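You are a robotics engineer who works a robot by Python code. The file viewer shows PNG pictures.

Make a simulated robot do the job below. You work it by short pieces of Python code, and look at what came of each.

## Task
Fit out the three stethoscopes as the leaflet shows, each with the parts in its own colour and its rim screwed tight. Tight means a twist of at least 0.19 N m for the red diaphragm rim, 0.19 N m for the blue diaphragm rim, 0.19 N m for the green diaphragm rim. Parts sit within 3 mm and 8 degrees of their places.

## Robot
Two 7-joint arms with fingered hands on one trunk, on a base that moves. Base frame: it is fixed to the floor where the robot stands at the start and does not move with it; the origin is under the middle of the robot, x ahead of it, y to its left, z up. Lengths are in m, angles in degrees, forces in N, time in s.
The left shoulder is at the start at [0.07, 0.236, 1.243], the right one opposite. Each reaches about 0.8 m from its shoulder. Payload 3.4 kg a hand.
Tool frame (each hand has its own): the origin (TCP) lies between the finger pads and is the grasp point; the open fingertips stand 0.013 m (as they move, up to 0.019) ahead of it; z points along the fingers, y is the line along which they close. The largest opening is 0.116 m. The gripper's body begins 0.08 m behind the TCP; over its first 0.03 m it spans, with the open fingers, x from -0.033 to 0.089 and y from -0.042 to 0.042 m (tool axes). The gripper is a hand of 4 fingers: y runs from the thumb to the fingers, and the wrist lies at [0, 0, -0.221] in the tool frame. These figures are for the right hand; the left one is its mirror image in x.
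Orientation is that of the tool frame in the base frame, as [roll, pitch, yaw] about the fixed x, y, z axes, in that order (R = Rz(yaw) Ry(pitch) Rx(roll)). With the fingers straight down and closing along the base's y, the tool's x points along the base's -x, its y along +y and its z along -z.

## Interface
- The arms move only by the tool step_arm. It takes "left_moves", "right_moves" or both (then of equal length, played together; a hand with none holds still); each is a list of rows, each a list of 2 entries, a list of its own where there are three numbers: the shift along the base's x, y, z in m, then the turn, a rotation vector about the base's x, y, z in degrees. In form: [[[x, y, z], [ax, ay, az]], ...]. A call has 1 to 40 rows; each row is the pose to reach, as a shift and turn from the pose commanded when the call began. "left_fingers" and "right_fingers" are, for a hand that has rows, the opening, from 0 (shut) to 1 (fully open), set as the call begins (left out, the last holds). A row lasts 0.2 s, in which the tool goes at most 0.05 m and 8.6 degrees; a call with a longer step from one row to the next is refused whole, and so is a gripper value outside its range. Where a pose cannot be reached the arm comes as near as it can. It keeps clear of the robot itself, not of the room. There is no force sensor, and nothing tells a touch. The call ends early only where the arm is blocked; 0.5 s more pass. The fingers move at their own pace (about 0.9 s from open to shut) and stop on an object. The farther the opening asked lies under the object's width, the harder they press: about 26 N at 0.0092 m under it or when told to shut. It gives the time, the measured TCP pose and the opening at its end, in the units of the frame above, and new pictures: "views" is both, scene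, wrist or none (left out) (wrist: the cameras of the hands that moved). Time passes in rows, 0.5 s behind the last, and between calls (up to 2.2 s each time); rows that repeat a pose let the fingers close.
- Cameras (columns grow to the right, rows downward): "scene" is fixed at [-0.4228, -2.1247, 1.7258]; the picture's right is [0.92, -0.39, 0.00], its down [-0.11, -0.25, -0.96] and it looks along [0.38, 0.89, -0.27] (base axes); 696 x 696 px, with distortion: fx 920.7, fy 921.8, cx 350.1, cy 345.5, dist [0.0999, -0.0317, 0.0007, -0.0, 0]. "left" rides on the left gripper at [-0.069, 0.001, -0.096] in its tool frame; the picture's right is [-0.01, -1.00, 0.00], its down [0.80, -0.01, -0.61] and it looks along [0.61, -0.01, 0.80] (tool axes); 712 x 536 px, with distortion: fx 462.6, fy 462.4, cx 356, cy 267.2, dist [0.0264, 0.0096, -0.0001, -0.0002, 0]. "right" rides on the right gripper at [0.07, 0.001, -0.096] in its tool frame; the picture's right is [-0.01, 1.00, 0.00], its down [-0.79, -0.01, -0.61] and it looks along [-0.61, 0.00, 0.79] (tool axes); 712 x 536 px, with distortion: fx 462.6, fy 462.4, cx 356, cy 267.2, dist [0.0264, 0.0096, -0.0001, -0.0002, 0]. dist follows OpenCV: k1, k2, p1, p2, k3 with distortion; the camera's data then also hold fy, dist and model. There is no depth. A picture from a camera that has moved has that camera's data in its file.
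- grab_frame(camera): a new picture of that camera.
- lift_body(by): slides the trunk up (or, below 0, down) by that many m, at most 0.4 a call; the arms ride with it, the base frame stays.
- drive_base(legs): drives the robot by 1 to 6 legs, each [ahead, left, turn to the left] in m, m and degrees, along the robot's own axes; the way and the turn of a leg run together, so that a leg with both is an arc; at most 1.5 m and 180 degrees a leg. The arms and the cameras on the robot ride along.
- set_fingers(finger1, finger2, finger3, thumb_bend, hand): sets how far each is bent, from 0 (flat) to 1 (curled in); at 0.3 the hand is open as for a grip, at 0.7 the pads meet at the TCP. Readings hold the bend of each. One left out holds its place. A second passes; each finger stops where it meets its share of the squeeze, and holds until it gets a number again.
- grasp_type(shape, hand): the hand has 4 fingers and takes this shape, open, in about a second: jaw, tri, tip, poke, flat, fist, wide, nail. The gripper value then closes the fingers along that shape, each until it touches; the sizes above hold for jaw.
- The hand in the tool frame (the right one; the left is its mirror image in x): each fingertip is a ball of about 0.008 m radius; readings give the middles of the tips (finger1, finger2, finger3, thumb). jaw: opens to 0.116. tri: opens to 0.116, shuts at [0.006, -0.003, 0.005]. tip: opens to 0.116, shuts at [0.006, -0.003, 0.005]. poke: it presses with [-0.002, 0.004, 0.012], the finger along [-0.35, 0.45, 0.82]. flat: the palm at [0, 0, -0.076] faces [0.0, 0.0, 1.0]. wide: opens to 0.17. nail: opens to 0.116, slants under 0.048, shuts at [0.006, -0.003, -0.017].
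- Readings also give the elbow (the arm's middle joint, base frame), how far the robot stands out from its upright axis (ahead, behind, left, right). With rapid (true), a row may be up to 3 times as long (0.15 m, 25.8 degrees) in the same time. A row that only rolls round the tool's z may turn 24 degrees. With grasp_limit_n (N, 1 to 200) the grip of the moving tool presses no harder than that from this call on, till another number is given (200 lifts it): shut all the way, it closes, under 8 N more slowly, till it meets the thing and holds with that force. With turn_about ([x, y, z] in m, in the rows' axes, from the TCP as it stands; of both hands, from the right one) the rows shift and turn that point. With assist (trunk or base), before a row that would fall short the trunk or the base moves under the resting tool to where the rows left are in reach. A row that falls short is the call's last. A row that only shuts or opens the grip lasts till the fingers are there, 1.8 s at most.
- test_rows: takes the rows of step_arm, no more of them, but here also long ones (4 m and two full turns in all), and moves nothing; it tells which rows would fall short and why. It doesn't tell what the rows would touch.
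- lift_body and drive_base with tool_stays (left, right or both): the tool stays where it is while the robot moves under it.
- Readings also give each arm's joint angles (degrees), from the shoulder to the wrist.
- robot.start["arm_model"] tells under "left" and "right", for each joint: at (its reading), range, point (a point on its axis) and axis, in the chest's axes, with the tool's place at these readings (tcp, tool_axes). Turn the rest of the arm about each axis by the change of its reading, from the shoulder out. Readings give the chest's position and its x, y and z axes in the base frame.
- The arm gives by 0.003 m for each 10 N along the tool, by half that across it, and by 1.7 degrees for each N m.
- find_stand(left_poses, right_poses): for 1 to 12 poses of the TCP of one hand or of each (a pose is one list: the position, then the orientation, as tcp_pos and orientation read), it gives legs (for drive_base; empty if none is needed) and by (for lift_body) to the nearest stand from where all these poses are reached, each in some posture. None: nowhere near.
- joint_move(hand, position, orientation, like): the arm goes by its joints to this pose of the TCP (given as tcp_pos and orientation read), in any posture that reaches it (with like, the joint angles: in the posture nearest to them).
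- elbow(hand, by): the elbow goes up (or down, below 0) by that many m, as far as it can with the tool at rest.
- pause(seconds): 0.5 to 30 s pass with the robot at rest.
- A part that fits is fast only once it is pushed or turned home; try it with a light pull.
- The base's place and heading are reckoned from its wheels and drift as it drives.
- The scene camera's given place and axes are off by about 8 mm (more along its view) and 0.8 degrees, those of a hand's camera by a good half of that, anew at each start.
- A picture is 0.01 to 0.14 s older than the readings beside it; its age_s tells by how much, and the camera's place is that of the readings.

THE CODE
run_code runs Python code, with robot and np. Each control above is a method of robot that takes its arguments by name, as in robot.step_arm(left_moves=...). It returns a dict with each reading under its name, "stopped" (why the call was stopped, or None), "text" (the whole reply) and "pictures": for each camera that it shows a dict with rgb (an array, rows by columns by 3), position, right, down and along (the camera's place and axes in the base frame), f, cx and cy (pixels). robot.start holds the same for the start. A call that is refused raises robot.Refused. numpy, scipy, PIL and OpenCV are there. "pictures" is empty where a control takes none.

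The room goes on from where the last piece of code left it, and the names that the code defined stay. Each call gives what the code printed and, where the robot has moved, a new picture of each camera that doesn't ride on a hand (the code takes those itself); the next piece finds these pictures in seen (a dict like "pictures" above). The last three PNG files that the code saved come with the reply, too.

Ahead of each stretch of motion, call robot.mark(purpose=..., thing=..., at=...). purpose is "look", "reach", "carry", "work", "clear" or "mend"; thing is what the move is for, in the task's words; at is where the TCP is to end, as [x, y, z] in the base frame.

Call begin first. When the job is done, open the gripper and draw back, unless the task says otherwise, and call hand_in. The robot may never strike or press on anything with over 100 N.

Request:
begin()

```text
The code runs in /workdir/runs/start0.
time_s: 0.0
left_tcp_pos: [0.3427, 0.2291, 1.1315]
left_orientation: [-179.9, -0.2, 180.0]
left_gripper_width: 0.1157
left_shape: jaw
left_bend: [0.3, 0.3, 0.3, 0.3]
left_fingertips: [[-0.0185, 0.0663, 0.0047], [0.0195, 0.0657, 0.0046], [0.0194, -0.0662, 0.0053], [-0.0194, -0.0659, 0.0055]]
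left_joint angles: [74.1, 63.7, -49.2, 131.5, -77.3, 114.3, -22.0]
left_elbow: [0.2119, 0.4735, 1.2249]
right_tcp_pos: [0.5357, -0.0691, 1.0751]
right_orientation: [-179.9, 0.0, 180.0]
right_gripper_width: 0.1162
right_shape: jaw
right_bend: [0.3, 0.3, 0.3, 0.3]
right_fingertips: [[0.0197, 0.066, 0.0048], [-0.0192, 0.0659, 0.0053], [-0.0189, -0.0661, 0.0048], [0.019, -0.0663, 0.0049]]
right_joint angles: [81.4, 16.7, -66.9, 74.7, -104.1, 107.3, 144.1]
right_elbow: [0.3368, -0.289, 1.2135]
trunk travel left (down, up): [-0.75, 0.19]
robot x, y, heading: [-0.0002, 0.004, -0.1]
stands out: [0.585, 0.263, 0.544, 0.364]
chest position: [0.003, 0.0021, 1.2435]
chest axes: [[1.0, 0.0, -0.0029], [0.0, 1.0, -0.0008], [0.0029, 0.0008, 1.0]]
at 0 s; pictures: scene
```

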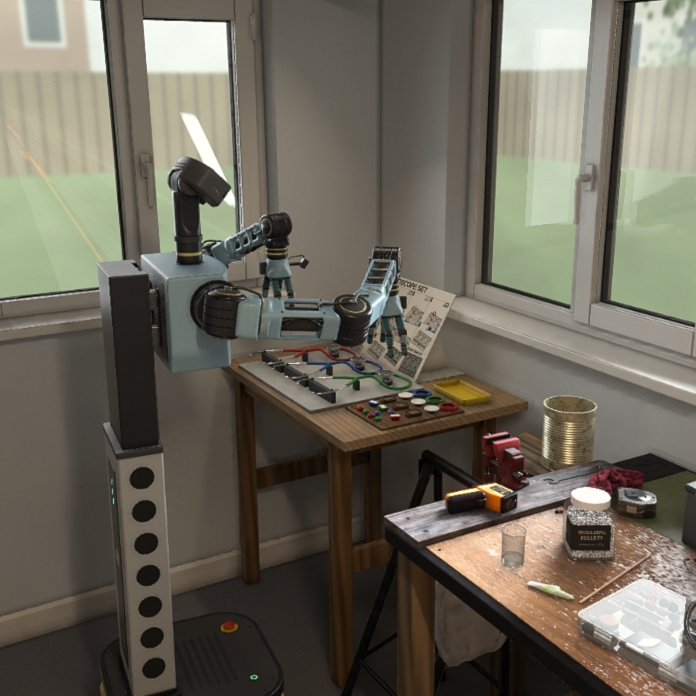

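```python
from PIL import Image
import cv2, json
print(robot.start.keys())
print(robot.start['arm_model'])
def save(p,name,scale=1,crop=None):
    im=p['rgb'] if isinstance(p,dict) else p
    if crop: im=im[crop[1]:crop[3],crop[0]:crop[2]]
    if scale!=1: im=cv2.resize(im,None,fx=scale,fy=scale,interpolation=cv2.INTER_CUBIC)
    Image.fromarray(im).save(name)
r=robot.grab_frame(camera='left'); print(r['text']); L0=r['pictures']['left']
r=robot.grab_frame(camera='right'); R0=r['pictures']['right']
print({k:v for k,v in R0.items() if k!='rgb'})
save(L0,'l.png',1.5);save(R0,'r.png',1.5)
S0=robot.start['pictures']['scene']
save(S0,'s.png',4,(220,260,540,460))
```

```text
dict_keys(['stopped', 'text', 'time_s', 'left_tcp_pos', 'left_orientation', 'left_gripper_width', 'left_shape', 'left_bend', 'left_fingertips', 'left_joint angles', 'left_elbow', 'right_tcp_pos', 'right_orientation', 'right_gripper_width', 'right_shape', 'right_bend', 'right_fingertips', 'right_joint angles', 'right_elbow', 'trunk travel left (down, up)', 'robot x, y, heading', 'stands out', 'chest position', 'chest axes', 'pictures', 'arm_model'])
{'left': {'at': [74.09, 63.67, -49.17, 131.47, -77.28, 114.32, -21.96], 'range': [[-66.0, 170.0], [-23.0, 147.0], [-147.0, 147.0], [2.0, 144.0], [-164.0, 164.0], [-115.0, 115.0], [-172.0, 172.0]], 'point': [[0.0665, 0.1682, 0.0004], [0.0665, 0.2351, 0.0005], [0.1015, 0.3086, -0.0093], [0.207, 0.4706, -0.0195], [0.2649, 0.4014, 0.0265], [0.3349, 0.2269, 0.1116], [0.3352, 0.227, 0.0566]], 'axis': [[0.0, -1.0, -0.0008], [0.2715, -0.0008, 0.9625], [-0.4269, -0.8963, 0.1197], [0.3586, -0.2893, -0.8875], [-0.3392, 0.8453, -0.4127], [0.9273, 0.3744, 0.0046], [-0.0046, -0.0008, 1.0]], 'slides': [False, False, False, False, False, False, False], 'tcp': [0.3359, 0.2271, -0.1098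], 'tool_axes': [[-1.0, -0.0005, -0.0046], [-0.0005, 1.0, 0.0008], [0.0046, 0.0008, -1.0]]}, 'right': {'at': [81.38, 16.75, -66.88, 74.75, -104.05, 107.31, 144.15], 'range': [[-66.0, 170.0], [-23.0, 147.0], [-147.0, 147.0], [2.0, 144.0], [-164.0, 164.0], [-115.0, 115.0], [-172.0, 172.0]], 'point': [[0.0665, -0.1702, 0.0001], [0.0665, -0.2371, 0.0001], [0.1442, -0.2607, -0.0115], [0.3347, -0.2906, -0.0285], [0.4126, -0.2301, -0.0058], [0.5277, -0.0704, 0.0563], [0.528, -0.0704, 0.0013]], 'axis': [[0.0, -1.0, -0.0008], [-0.1471, 0.0008, -0.9891], [0.9472, -0.288, -0.1411], [0.0234, -0.3768, 0.926], [0.5577, 0.7736, 0.3007], [-0.8105, 0.5857, -0.0034], [0.0048, 0.0007, -1.0]], 'slides': [False, False, False, False, False, False, False], 'tcp': [0.5288, -0.0703, -0.1652], 'tool_axes': [[-1.0, 0.0, -0.0048], [0.0, 1.0, 0.0007], [0.0048, 0.0007, -1.0]]}}
taken
{'position': array([ 0.465 , -0.0678,  1.1711]), 'right': array([ 8.2e-03,  1.0e+00, -1.0e-04]), 'down': array([ 0.7947, -0.0064,  0.6069]), 'along': array([ 0.6069, -0.0051, -0.7948]), 'f': 462.6, 'cx': 356.0, 'cy': 267.2, 'fy': 462.4, 'dist': array([ 0.0264,  0.0096, -0.0001, -0.0002,  0.    ]), 'model': 'radial', 'age_s': 0.043}
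at 0 s; pictures: l.png, r.png, s.png
```

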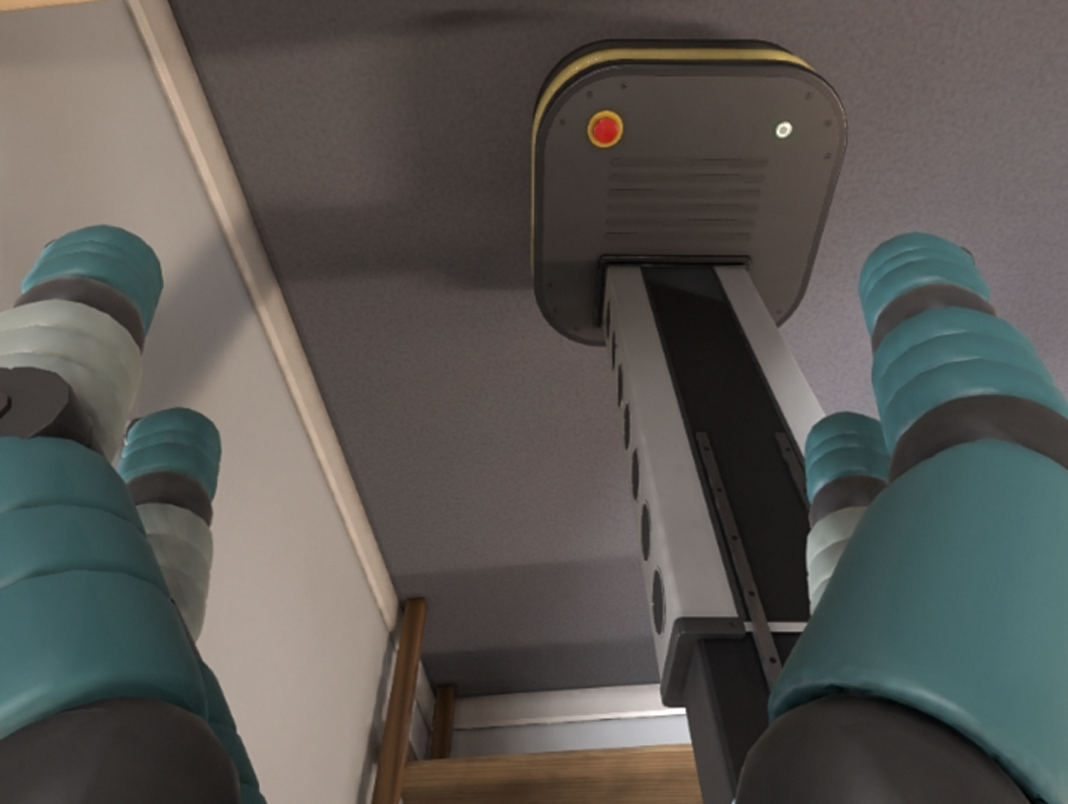

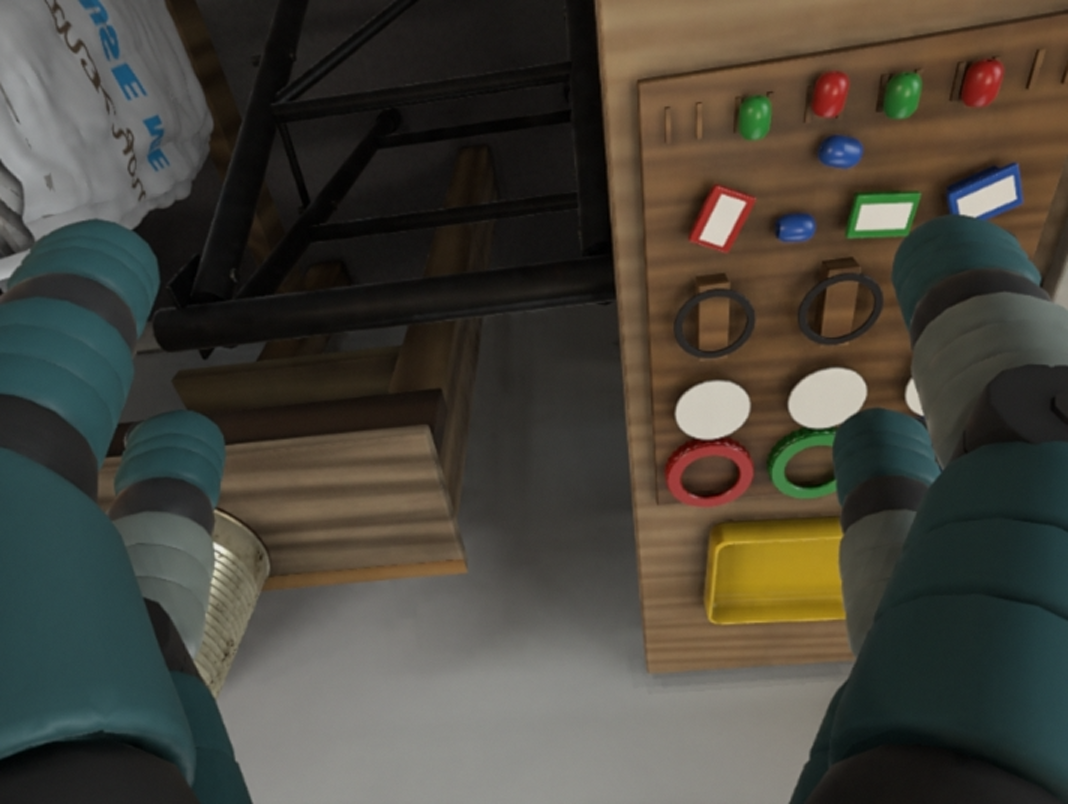

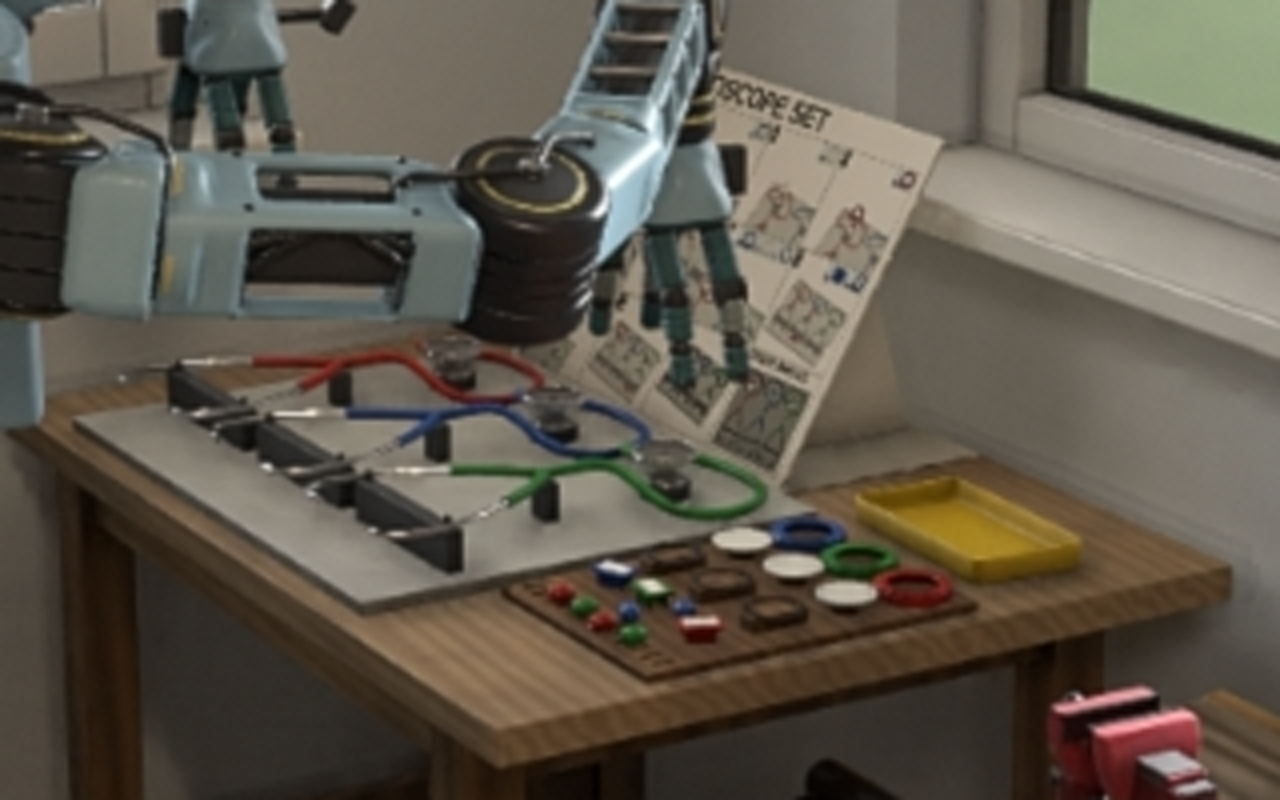

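```python
from scipy.spatial.transform import Rotation as Rot
def K(p): return np.array([[p['f'],0,p['cx']],[0,p.get('fy',p['f']),p['cy']],[0,0,1.]])
def Rc(p): return np.array([p['right'],p['down'],p['along']]).T
def ray(p,uv):
    n=cv2.undistortPoints(np.array(uv,float).reshape(1,1,2),K(p),np.array(p['dist'],float)).ravel()
    d=Rc(p)@np.array([n[0],n[1],1]); return np.array(p['position']),d/np.linalg.norm(d)
def onz(p,uv,z):
    o,d=ray(p,uv); return o+d*(z-o[2])/d[2]
def proj(p,X):
    X=np.atleast_2d(np.array(X,float)); c=np.linalg.solve(Rc(p),(X-p['position']).T).T
    uv,_=cv2.projectPoints(c,np.zeros(3),np.zeros(3),K(p),np.array(p['dist'],float)); return uv.reshape(-1,2)
def tri(obs):
    A=np.zeros((3,3));b=np.zeros(3)
    for p,uv in obs:
        o,d=ray(p,uv);M=np.eye(3)-np.outer(d,d);A+=M;b+=M@o
    X=np.linalg.solve(A,b)
    return X,[np.round(proj(p,X)[0]-uv,1) for p,uv in obs]
np.set_printoptions(precision=4,suppress=True,linewidth=160)
print({k:v for k,v in S0.items() if k!='rgb'})
sc=lambda u,v:(220+u/4-.375,260+v/4-.375)
rr=lambda u,v:(u/1.5,v/1.5)
for n,a,b in [('redrim',(913,585),(710,472)),('white',(846,595),(713,409)),('green tip',(633,634),(754,116)),('redtag',(700,623),(723,218)),('board corner',(650,679),(638,81)),('tablecorner',(1232,567),(648,672))]:
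    print(n,tri([(S0,sc(*a)),(R0,rr(*b))]))
for n,a in [('tc1',(500,738)),('tc2',(5,425)),('mat1',(363,608)),('mat2',(75,420)),('mat3',(970,455)),('leaf',(780,483)),('leaf2',(560,380))]:
    print(n,onz(S0,sc(*a),0.80))
```

```text
{'position': array([-0.4228, -2.1247,  1.7258]), 'right': array([ 0.9204, -0.3909,  0.    ]), 'down': array([-0.1061, -0.2498, -0.9625]), 'along': array([ 0.3762,  0.8859, -0.2714]), 'f': 920.7, 'cx': 350.1, 'cy': 345.5, 'fy': 921.8, 'dist': array([ 0.0999, -0.0317,  0.0007, -0.    ,  0.    ]), 'model': 'radial', 'age_s': 0.02}
redrim (array([0.7897, 0.0435, 0.8435]), [array([-3.1,  2.8]), array([-1.6, 11.9])])
white (array([0.7317, 0.0353, 0.8485]), [array([-3.2,  2.2]), array([-2.5, 11.7])])
green tip (array([0.5616, 0.0244, 0.8527]), [array([-3.5,  0.5]), array([-7.4, 14.8])])
redtag (array([0.6089, 0.0187, 0.854 ]), [array([-3.7,  1.1]), array([-5.9, 14.2])])
board corner (array([ 0.5504, -0.0259,  0.8392]), [array([-3.8,  0.6]), array([-6.5, 15.9])])
tablecorner (array([1.0527, 0.0312, 0.8248]), [array([-1.6,  2.9]), array([0.5, 7.9])])
tc1 [0.4663 0.0066 0.8   ]
tc2 [0.3522 0.834  0.8   ]
mat1 [0.4718 0.282  0.8   ]
mat2 [0.4113 0.8246 0.8   ]
mat3 [1.0711 0.4355 0.8   ]
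leaf [0.8906 0.4293 0.8   ]
leaf2 [0.8449 0.7733 0.8   ]
at 0 s; pictures: none, as the robot has not moved
```

```python
for n,a in [('tc1',(500,738)),('tc2',(5,425)),('tc3',(1232,567)),('mat1',(363,608)),('mat2',(75,420)),('mat3',(970,455)),('leaf',(780,483)),('leaf2',(560,380))]:
    print(n,onz(S0,sc(*a),0.83))
for n,a in [('chestg',(665,455)),('chestb',(555,400)),('chestr',(452,345)),('tip',(122,378))]:
    print(n,onz(S0,sc(*a),0.87))
for a in [(150,20),(390,620),(590,690),(830,110),(540,110),(700,45)]:
    print(a,onz(L0,rr(*a),0))
for a in [(600,0),(648,672)]:
    print(a,onz(R0,rr(*a),0.835))
for a in [(10,640),(230,595),(252,583),(340,690)]:
    print(a,onz(S0,a,0))
save(S0,'s.png',2)
```

```text
tc1 [ 0.4375 -0.0625  0.83  ]
tc2 [0.327  0.7381 0.83  ]
tc3 [1.0632 0.0389 0.83  ]
mat1 [0.4428 0.204  0.83  ]
mat2 [0.3843 0.7291 0.83  ]
mat3 [1.0227 0.3526 0.83  ]
leaf [0.8481 0.3465 0.83  ]
leaf2 [0.8038 0.6794 0.83  ]
chestg [0.7413 0.3336 0.87  ]
chestb [0.7222 0.5029 0.87  ]
chestr [0.7066 0.6878 0.87  ]
tip [0.4177 0.7015 0.87  ]
(150, 20) [0.2066 0.8229 0.    ]
(390, 620) [-1.3436  0.6342  0.    ]
(590, 690) [-1.7142  0.0268  0.    ]
(830, 110) [ 0.0881 -0.2682  0.    ]
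(540, 110) [0.0857 0.217  0.    ]
(700, 45) [ 0.185  -0.0357  0.    ]
(600, 0) [ 0.51   -0.0405  0.835 ]
(648, 672) [1.017 0.026 0.835]
(10, 640) [-0.3919  0.7378  0.    ]
(230, 595) [0.3227 0.7089 0.    ]
(252, 583) [0.417  0.7551 0.    ]
(340, 690) [0.4787 0.0746 0.    ]
at 0 s; pictures: s.png
```

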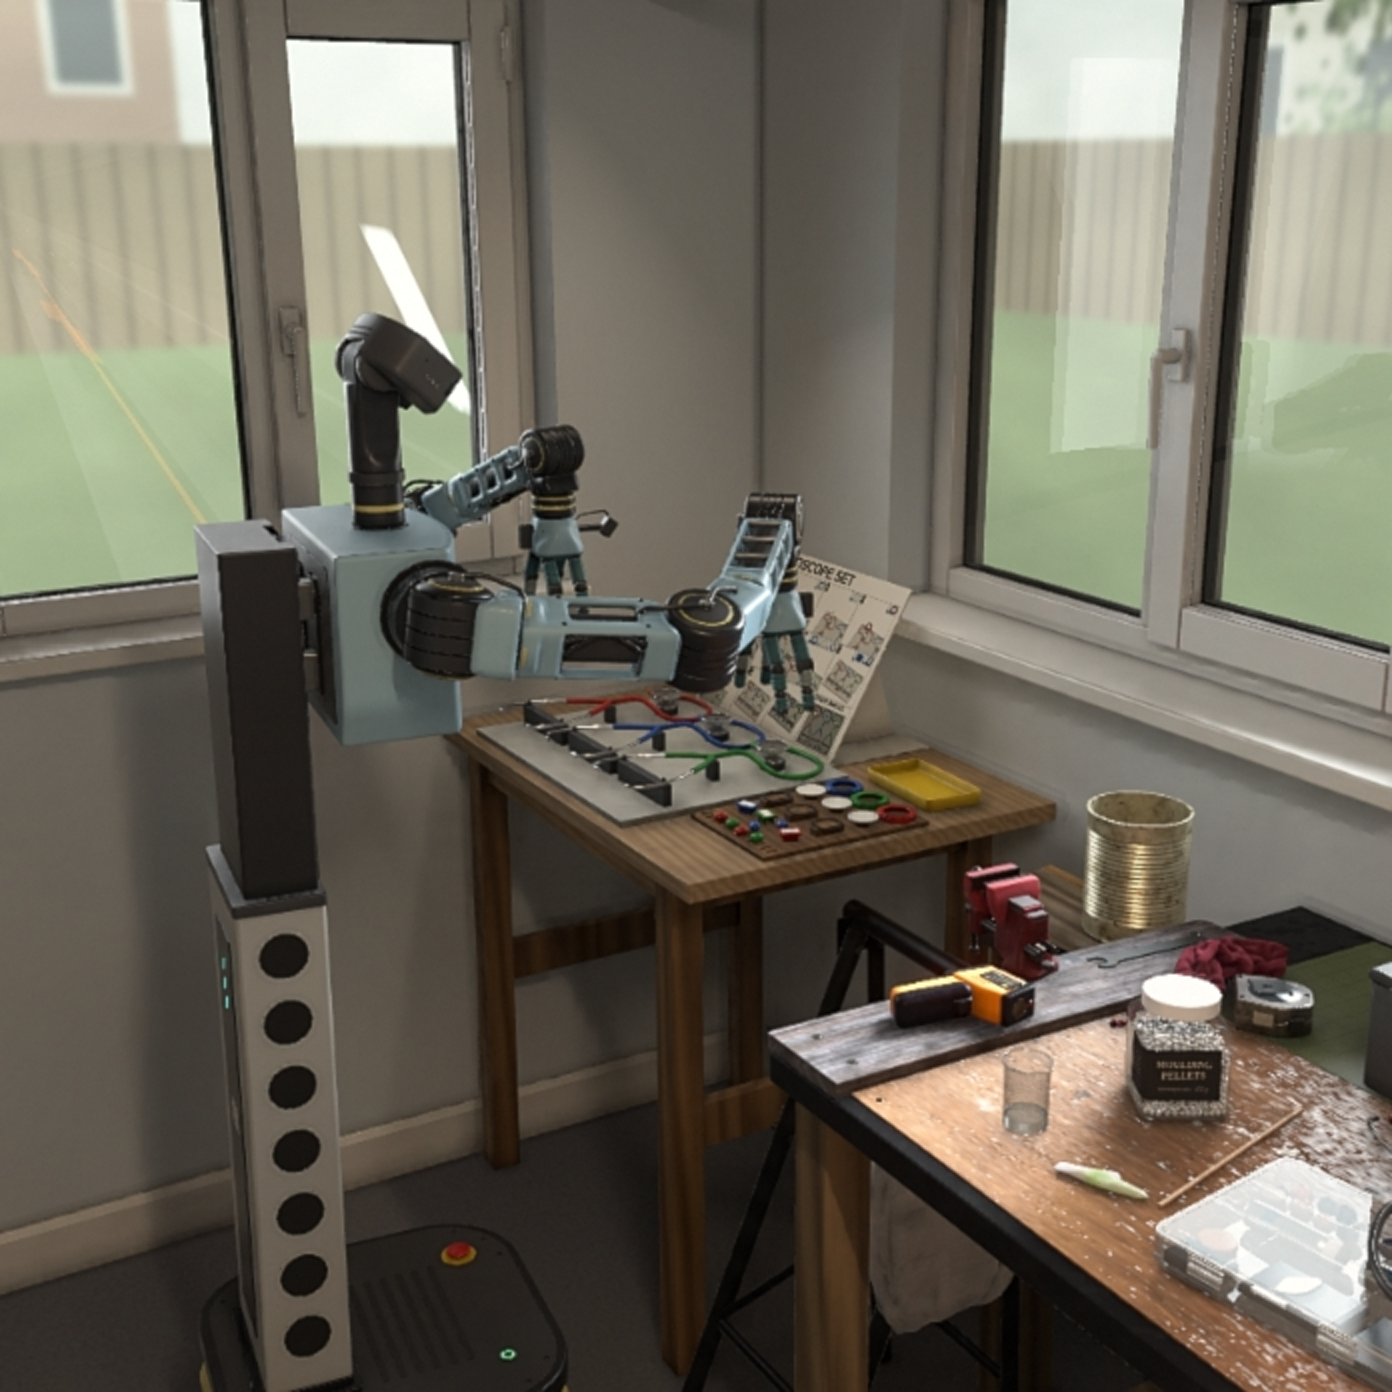

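```python
def Rrpy(o): return Rot.from_euler('xyz',o,degrees=True).as_matrix()
def rpy(R): return Rot.from_matrix(R).as_euler('xyz',degrees=True)
def Rz(a): return Rot.from_euler('z',a,degrees=True).as_matrix()
def Ry(a): return Rot.from_euler('y',a,degrees=True).as_matrix()
def Rx(a): return Rot.from_euler('x',a,degrees=True).as_matrix()
RD=np.diag([-1.,1,-1])
last=dict(robot.start)
cmd={}
def meas(h,r=None):
    r=r or last
    return np.array(r[h+'_tcp_pos']),Rrpy(r[h+'_orientation'])
def sync(h=None):
    for k in ([h] if h else ['left','right']): cmd[k]=meas(k)
sync()
def upd(r):
    last.update({k:v for k,v in r.items()}); return r
def seg(p0,R0_,p1,R1,v=0.04,w=7.5,nmin=1):
    rv=Rot.from_matrix(R1@R0_.T).as_rotvec()
    n=max(nmin,int(np.ceil(np.linalg.norm(p1-p0)/v-1e-9)),int(np.ceil(np.degrees(np.linalg.norm(rv))/w-1e-9)))
    return [(p0+(p1-p0)*i/n,Rot.from_rotvec(rv*i/n).as_matrix()@R0_) for i in range(1,n+1)]
def path(h,wps,start=None):
    p,R=start or cmd[h]; out=[]
    for w in wps:
        p1=np.array(w[0],float); R1=R if w[1] is None else w[1]
        kw=w[2] if len(w)>2 else {}
        out+=seg(p,R,p1,R1,**kw); p,R=p1,R1
    return out
def rows(h,poses):
    p0,R0_=cmd[h]
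    return [[(p-p0).tolist(),np.degrees(Rot.from_matrix(R@R0_.T).as_rotvec()).tolist()] for p,R in poses]
def status(h):
    p,R=meas(h); pc,Rc_=cmd[h]
    print(h,'t=%.1f'%last['time_s'],'pos',p,'rpy',last[h+'_orientation'],'err mm',np.round((p-pc)*1000,1),'deg',np.round(np.degrees(Rot.from_matrix(R@Rc_.T).as_rotvec()),2),'w',last[h+'_gripper_width'],'q',last[h+'_joint angles'],'elb',last[h+'_elbow'],'stopped',last.get('stopped'))
def play(h,poses,f=None,views='none',quiet=False,**kw):
    a={h+'_moves':rows(h,poses),'views':views}
    if f is not None: a[h+'_fingers']=float(f)
    a.update(kw)
    r=upd(robot.step_arm(**a))
    if r['stopped']:
        print('STOPPED',r['text']); sync(h)
    else: cmd[h]=poses[-1]
    if not quiet: status(h)
    return r
def go(h,wps,f=None,**kw): return play(h,path(h,wps),f,**kw)
def test(h,wps):
    r=robot.test_rows(**{h+'_moves':rows(h,path(h,wps))}); print(r['text']); return r
pics={}
def snap(h,name,scale=1.5):
    p=robot.grab_frame(camera=h)['pictures'][h]; p['tcp']=meas(h) if h!='scene' else None; pics[name]=p
    if scale: save(p,name+'.png',scale)
    return p
Rlook=Rz(8)@Ry(-95)@RD
test('left',[((0.62,0.48,1.09),Rlook)])
```

```text
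left hand would fall short: row 10, 11, 12, 13 (row 10: joint 5 at its end (1 is at the shoulder); short by 0.018 m and 5.0 degrees; another posture of the arm reaches the last pose; with assist the robot looks for a place from which the rows are in reach)
left fingertips at the last pose, as now bent (base frame): [[0.612, 0.545, 1.11], [0.616, 0.545, 1.072], [0.634, 0.415, 1.072], [0.631, 0.414, 1.11]]
at 0 s; pictures: scene
```

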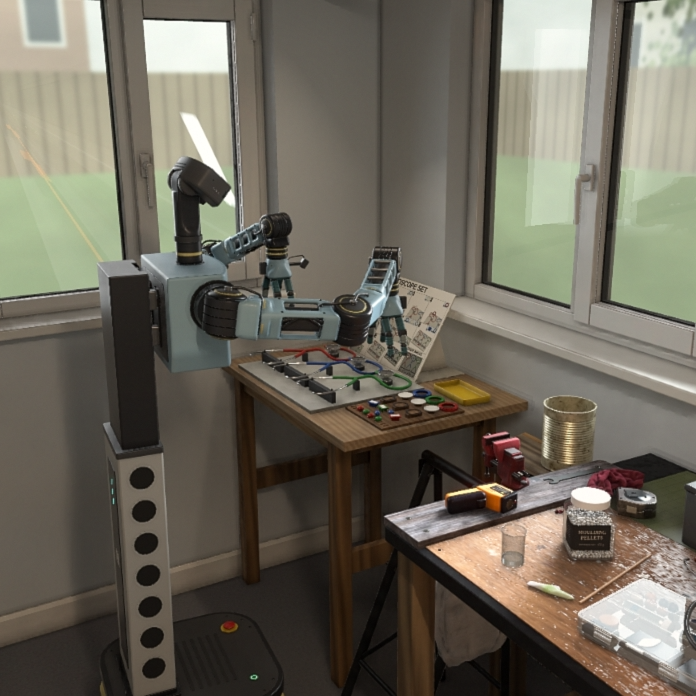

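```python
AM=robot.start['arm_model']
def fk_chest(h,q,all=False):
    m=AM[h]; R=np.eye(3); t=np.zeros(3); pts=[];axs=[]
    for i in range(7):
        a=np.array(m['axis'][i]);a=a/np.linalg.norm(a); p=np.array(m['point'][i])
        pts.append(R@p+t);axs.append(R@a)
        Ri=Rot.from_rotvec(a*np.radians(q[i]-m['at'][i])).as_matrix()
        t=R@(p-Ri@p)+t; R=R@Ri
    P=R@np.array(m['tcp'])+t; T=R@np.array(m['tool_axes']).T
    return (P,T,np.array(pts),np.array(axs)) if all else (P,T)
def chest(r=None):
    r=r or last
    return np.array(r['chest position']),np.array(r['chest axes']).T
def fk(h,q,ch=None):
    c,C=ch or chest(); P,T,pts,ax=fk_chest(h,q,True); return c+C@P,C@T,(C@pts.T).T+c,(C@ax.T).T
from scipy.optimize import least_squares
def ik(h,p,R,q0,ch=None,wq=0.002,margin=3):
    rng=np.array(AM[h]['range']); lo=rng[:,0]+margin; hi=rng[:,1]-margin
    q0=np.clip(np.array(q0,float),lo+1e-3,hi-1e-3)
    def f(q):
        P,T,_,_=fk(h,q,ch)
        return np.r_[(P-p)*1000,np.degrees(Rot.from_matrix(T@R.T).as_rotvec())*3,(q-q0)*wq]
    s=least_squares(f,q0,bounds=(lo,hi),max_nfev=60)
    return s.x,np.linalg.norm(s.fun[:6])
print(fk('left',last['left_joint angles'])[:3])
for yaw,pit,p in [(8,-80,(0.62,0.48,1.12)),(25,-90,(0.62,0.42,1.12)),(8,-95,(0.62,0.48,1.16)),(15,-85,(0.64,0.45,1.14))]:
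    print(yaw,pit,p); test('left',[(p,Rz(yaw)@Ry(pit)@RD)])
```

```text
(array([0.3385, 0.2292, 1.1324]), array([[-1.    ,  0.0001,  0.002 ],
       [ 0.0001,  1.    ,  0.0003],
       [-0.002 ,  0.0004, -1.    ]]), array([[0.0695, 0.1703, 1.2436],
       [0.0695, 0.2372, 1.2436],
       [0.1044, 0.3107, 1.2337],
       [0.2098, 0.4728, 1.2231],
       [0.2679, 0.4036, 1.2689],
       [0.3381, 0.2291, 1.3538],
       [0.3383, 0.2292, 1.2988]]))
8 -80 (0.62, 0.48, 1.12)
left hand would fall short: row 11 (row 11: joint 5 at its end (1 is at the shoulder); short by 0.037 m and 8.0 degrees; another posture of the arm reaches the last pose; with assist the robot looks for a place from which the rows are in reach)
left fingertips at the last pose, as now bent (base frame): [[0.617, 0.545, 1.138], [0.611, 0.545, 1.101], [0.629, 0.414, 1.101], [0.636, 0.415, 1.138]]
25 -90 (0.62, 0.42, 1.12)
left hand would fall short: row 10, 11, 12, 13 (row 10: joint 5 at its end (1 is at the shoulder); short by 0.006 m and 2.0 degrees; another posture of the arm reaches the last pose; with assist the robot looks for a place from which the rows are in reach)
left fingertips at the last pose, as now bent (base frame): [[0.595, 0.481, 1.139], [0.595, 0.481, 1.101], [0.651, 0.361, 1.101], [0.651, 0.361, 1.139]]
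8 -95 (0.62, 0.48, 1.16)
left hand would fall short: row 11, 12, 13 (row 11: joint 3, 5 at its end (1 is at the shoulder); short by 0.01 m and 3.0 degrees; another posture of the arm reaches the last pose; with assist the robot looks for a place from which the rows are in reach)
left fingertips at the last pose, as now bent (base frame): [[0.612, 0.545, 1.18], [0.616, 0.545, 1.142], [0.634, 0.415, 1.142], [0.631, 0.414, 1.18]]
15 -85 (0.64, 0.45, 1.14)
left hand would fall short: row 11, 12 (row 11: joint 5 at its end (1 is at the shoulder); short by 0.026 m and 6.0 degrees; another posture of the arm reaches the last pose; with assist the robot looks for a place from which the rows are in reach)
left fingertips at the last pose, as now bent (base frame): [[0.628, 0.514, 1.159], [0.625, 0.514, 1.121], [0.659, 0.386, 1.121], [0.662, 0.387, 1.159]]
at 0 s; pictures: scene
```

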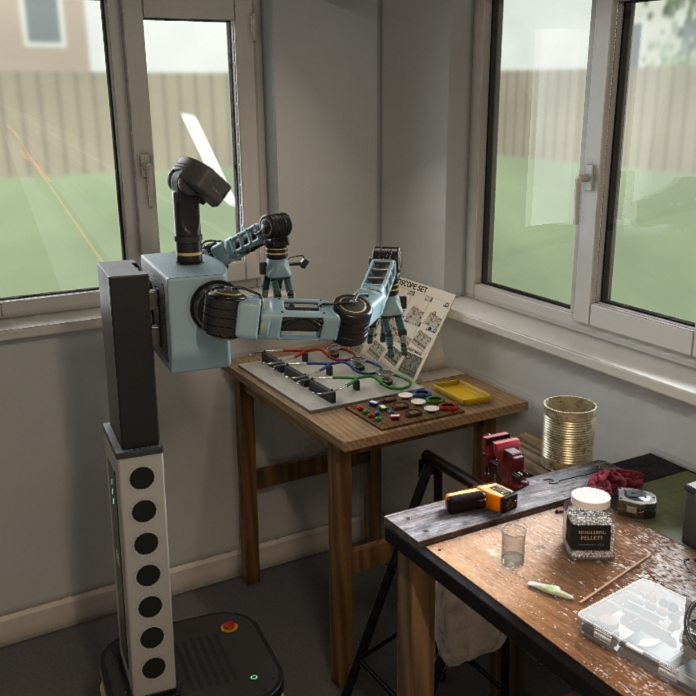

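```python
def tq(h,wps):
    r=robot.test_rows(**{h+'_moves':rows(h,path(h,wps))}); return r['text'].split('\n')[0][:230]
for yaw,pit,p in [(0,-85,(0.66,0.50,1.16)),(8,-85,(0.68,0.48,1.20)),(8,-75,(0.66,0.48,1.17)),(0,-90,(0.62,0.5,1.2)),(8,-90,(0.66,0.48,1.24)),(-5,-90,(0.62,0.55,1.14))]:
    print(yaw,pit,p,tq('left',[(p,Rz(yaw)@Ry(pit)@RD)]))
for yaw,pit,p in [(8,-30,(0.6,0.48,1.08)),(8,-40,(0.62,0.48,1.1)),(15,-35,(0.6,0.43,1.1))]:
  for s in (1,-1):
    print(yaw,pit,p,s,tq('left',[((0.45,0.35,1.12),Rz(s*90)@RD),(p,Rz(yaw)@Ry(pit)@Rz(180)@RD)]))
```

```text
0 -85 (0.66, 0.5, 1.16) every row is in reach
8 -85 (0.68, 0.48, 1.2) every row is in reach
8 -75 (0.66, 0.48, 1.17) every row is in reach
0 -90 (0.62, 0.5, 1.2) left hand would fall short: row 13 (row 13: joint 5 at its end (1 is at the shoulder); short by 0.028 m and 6.0 degrees; another posture of the arm reaches the last pose; with assist the robot looks for a place from which the rows
8 -90 (0.66, 0.48, 1.24) every row is in reach
-5 -90 (0.62, 0.55, 1.14) every row is in reach
8 -30 (0.6, 0.48, 1.08) 1 left hand would fall short: row 26, 27 (row 26: joint 7 at its end (1 is at the shoulder); short by 0.003 m and 77.0 degrees; another posture of the arm reaches the last pose; with assist the robot looks for a place from which the
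8 -30 (0.6, 0.48, 1.08) -1 left hand would fall short: row 17, 18, 19, 20, 21, 22, 23, 24, 25 (row 17: joint 7 at its end (1 is at the shoulder); short by 0.016 m and 7.0 degrees; another posture of the arm reaches the last pose; with assist the robot looks
8 -40 (0.62, 0.48, 1.1) 1 left hand would fall short: row 26, 27 (row 26: the arm is stretched; short by 0.012 m and 217.0 degrees; another posture of the arm reaches the last pose; with assist the robot looks for a place from which the rows are in reach)
8 -40 (0.62, 0.48, 1.1) -1 left hand would fall short: row 17, 18, 19, 20, 21, 22, 23, 24, 25 (row 17: joint 7 at its end (1 is at the shoulder); short by 0.015 m and 6.0 degrees; another posture of the arm reaches the last pose; with assist the robot looks
15 -35 (0.6, 0.43, 1.1) 1 left hand would fall short: row 26, 27, 28 (row 26: joint 7 at its end (1 is at the shoulder); short by 0.002 m and 66.0 degrees; another posture of the arm reaches the last pose; with assist the robot looks for a place from which
15 -35 (0.6, 0.43, 1.1) -1 left hand would fall short: row 17, 18, 19, 20, 21, 22, 23, 24 (row 17: joint 7 at its end (1 is at the shoulder); short by 0.01 m and 5.0 degrees; another posture of the arm reaches the last pose; with assist the robot looks for
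at 0 s; pictures: scene
```

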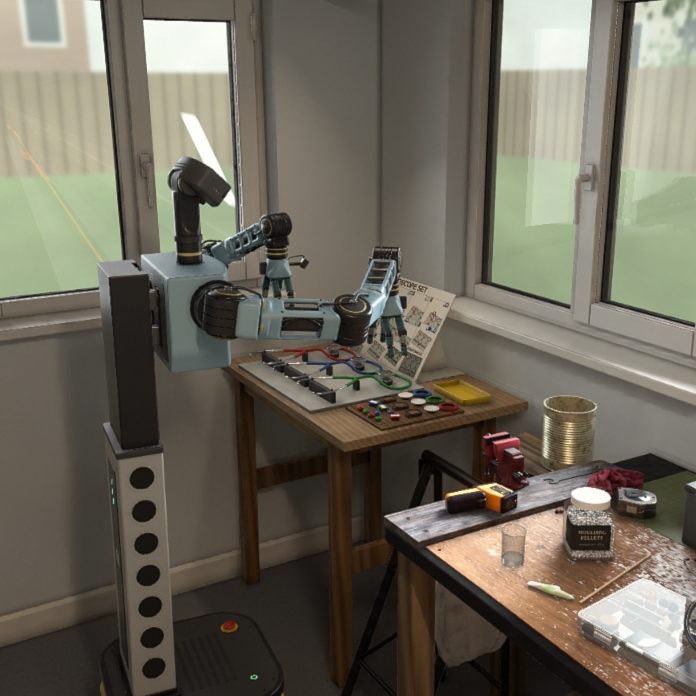

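```python
Rlook=Rz(0)@Ry(-92)@RD; plook=(0.66,0.52,1.14)
t=tq('left',[(plook,Rlook)]); print(t)
if t.startswith('every'):
    ps=path('left',[(plook,Rlook)])
    robot.mark(purpose='look',thing='leaflet',at=list(plook))
    play('left',ps[:8]); snap('left','a1')
    play('left',ps[8:]); snap('left','a2',2)
```

```text
left hand would fall short: row 11, 12, 13 (row 11: joint 5 at its end (1 is at the shoulder); short by 0.005 m and 1.0 degrees; another posture of the arm reaches the last pose; with assist the robot looks for a place from which
at 0 s; pictures: scene
```

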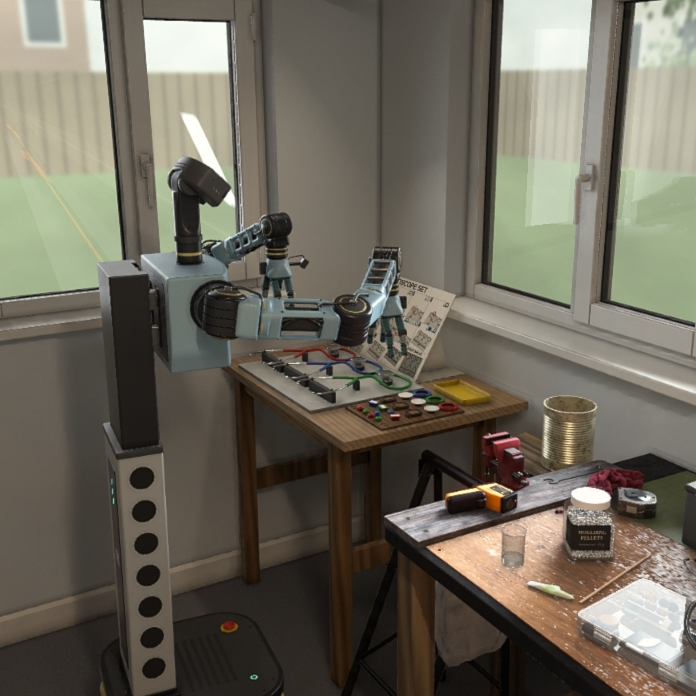

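```python
for yaw,pit,plook in [(-3,-91,(0.67,0.53,1.14)),(-3,-90,(0.67,0.53,1.15)),(-5,-90,(0.66,0.55,1.14)),(-5,-90,(0.62,0.55,1.14))]:
    Rlook=Rz(yaw)@Ry(pit)@RD
    t=tq('left',[(plook,Rlook)]); print(t)
    if t.startswith('every'):
        ps=path('left',[(plook,Rlook)])
        robot.mark(purpose='look',thing='leaflet',at=list(plook))
        play('left',ps[:8]); snap('left','a1')
        play('left',ps[8:]); snap('left','a2',2)
        break
```

```text
every row is in reach
left t=3.2 pos [0.544  0.4128 1.1372] rpy [-178.7, 55.7, 179.3] err mm [-0.1 -1.5  0.5] deg [-0.09  0.22  0.13] w 0.1157 q [57.3, 98.3, -55.7, 119.9, -113.2, 38.6, -54.7] elb [0.0669, 0.5098, 1.2655] stopped None
left t=5.1 pos [0.6675 0.5278 1.1397] rpy [-10.6, 88.8, -13.9] err mm [-2.5 -2.2 -0.3] deg [-0.23 -0.17 -0.3 ] w 0.1157 q [30.0, 70.5, -30.7, 75.3, -164.7, -9.0, -31.8] elb [0.1453, 0.4906, 1.1651] stopped None
at 5 s; pictures: scene, a1.png, a2.png
```

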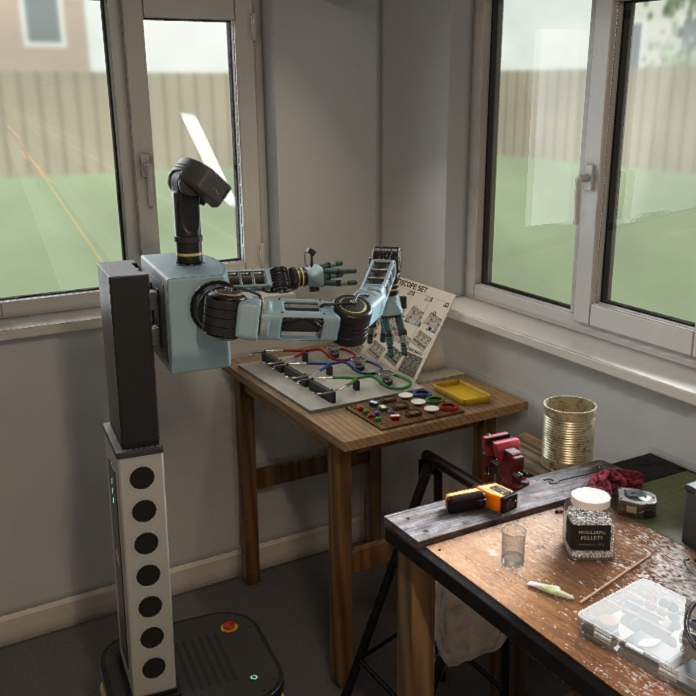

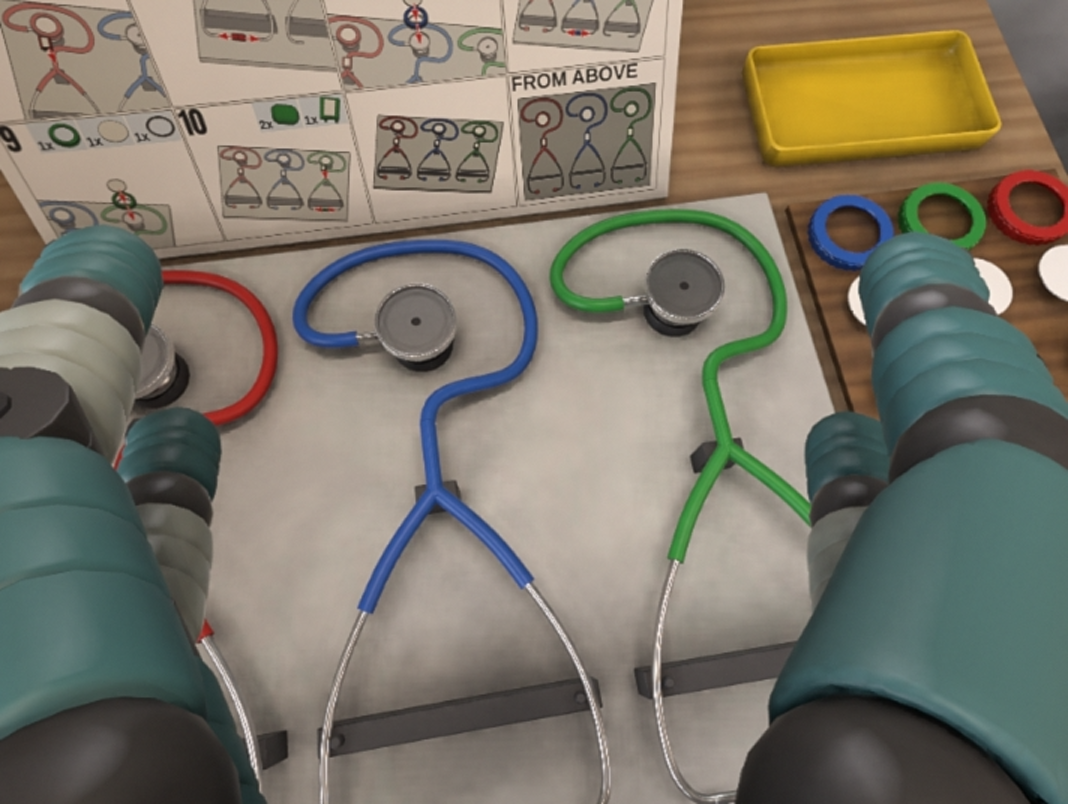

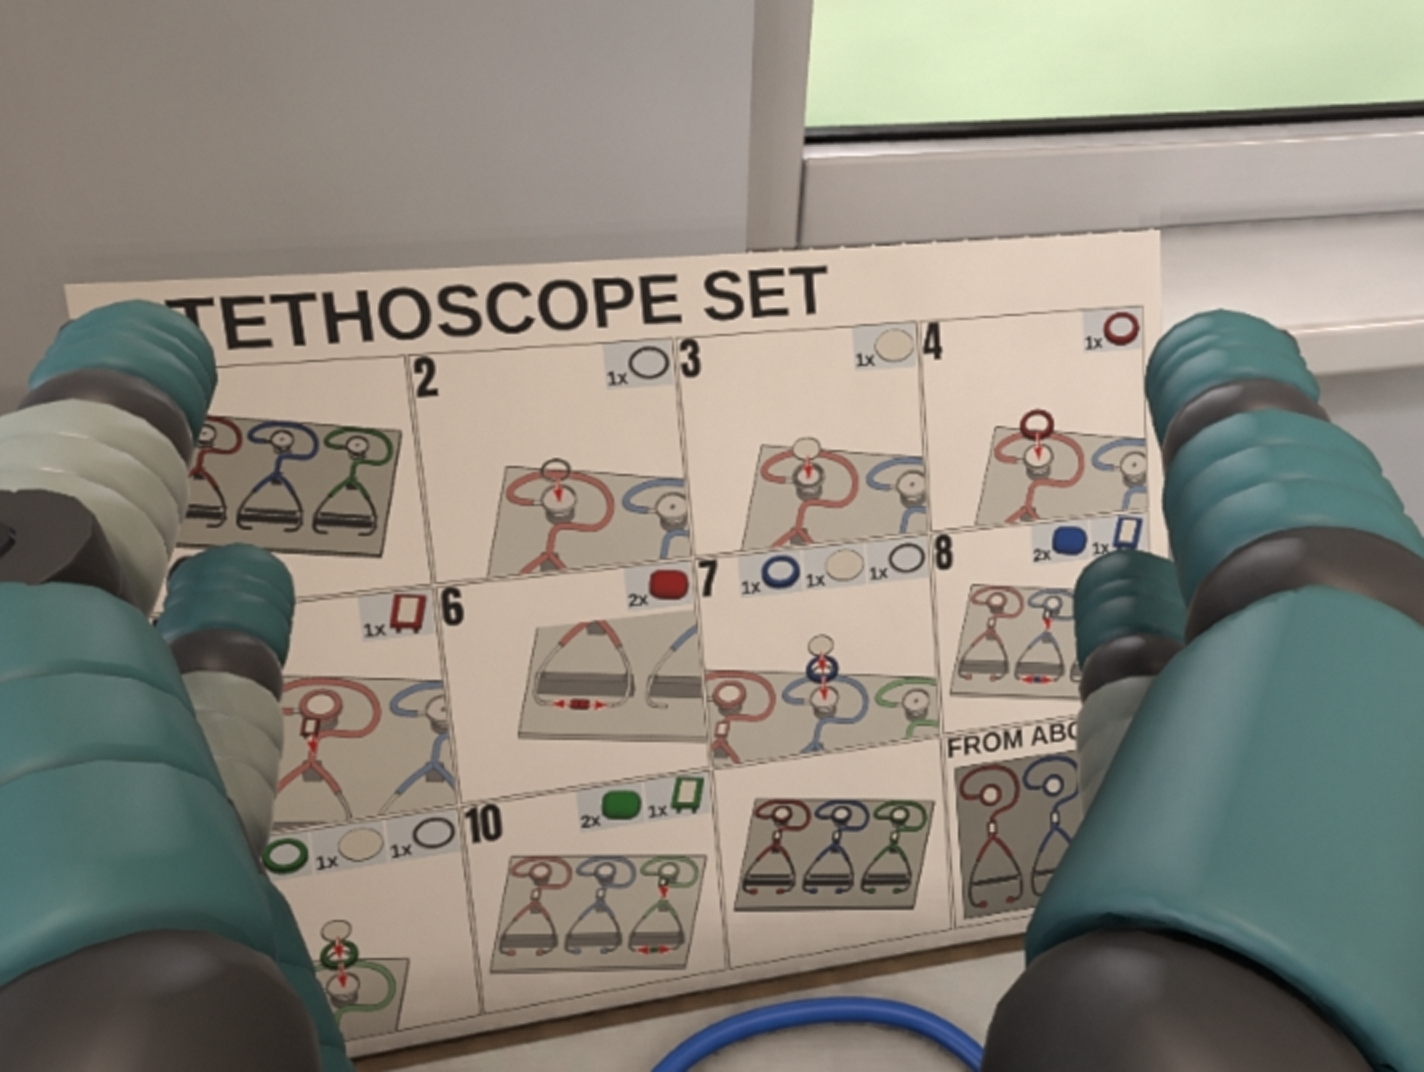

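```python
def avg(h,n=6):
    ps=[robot.grab_frame(camera=h)['pictures'][h] for i in range(n)]
    p=dict(ps[-1]); p['rgb']=np.mean([q['rgb'] for q in ps],0).round().astype(np.uint8); return p
A2=avg('left',8)
save(A2,'c1.png',6,(130,280,360,430))
save(A2,'c2.png',6,(340,250,580,470))
save(pics['a1'],'c3.png',5,(210,0,460,150))
```

```text
at 5 s; pictures: c1.png, c2.png, c3.png
```

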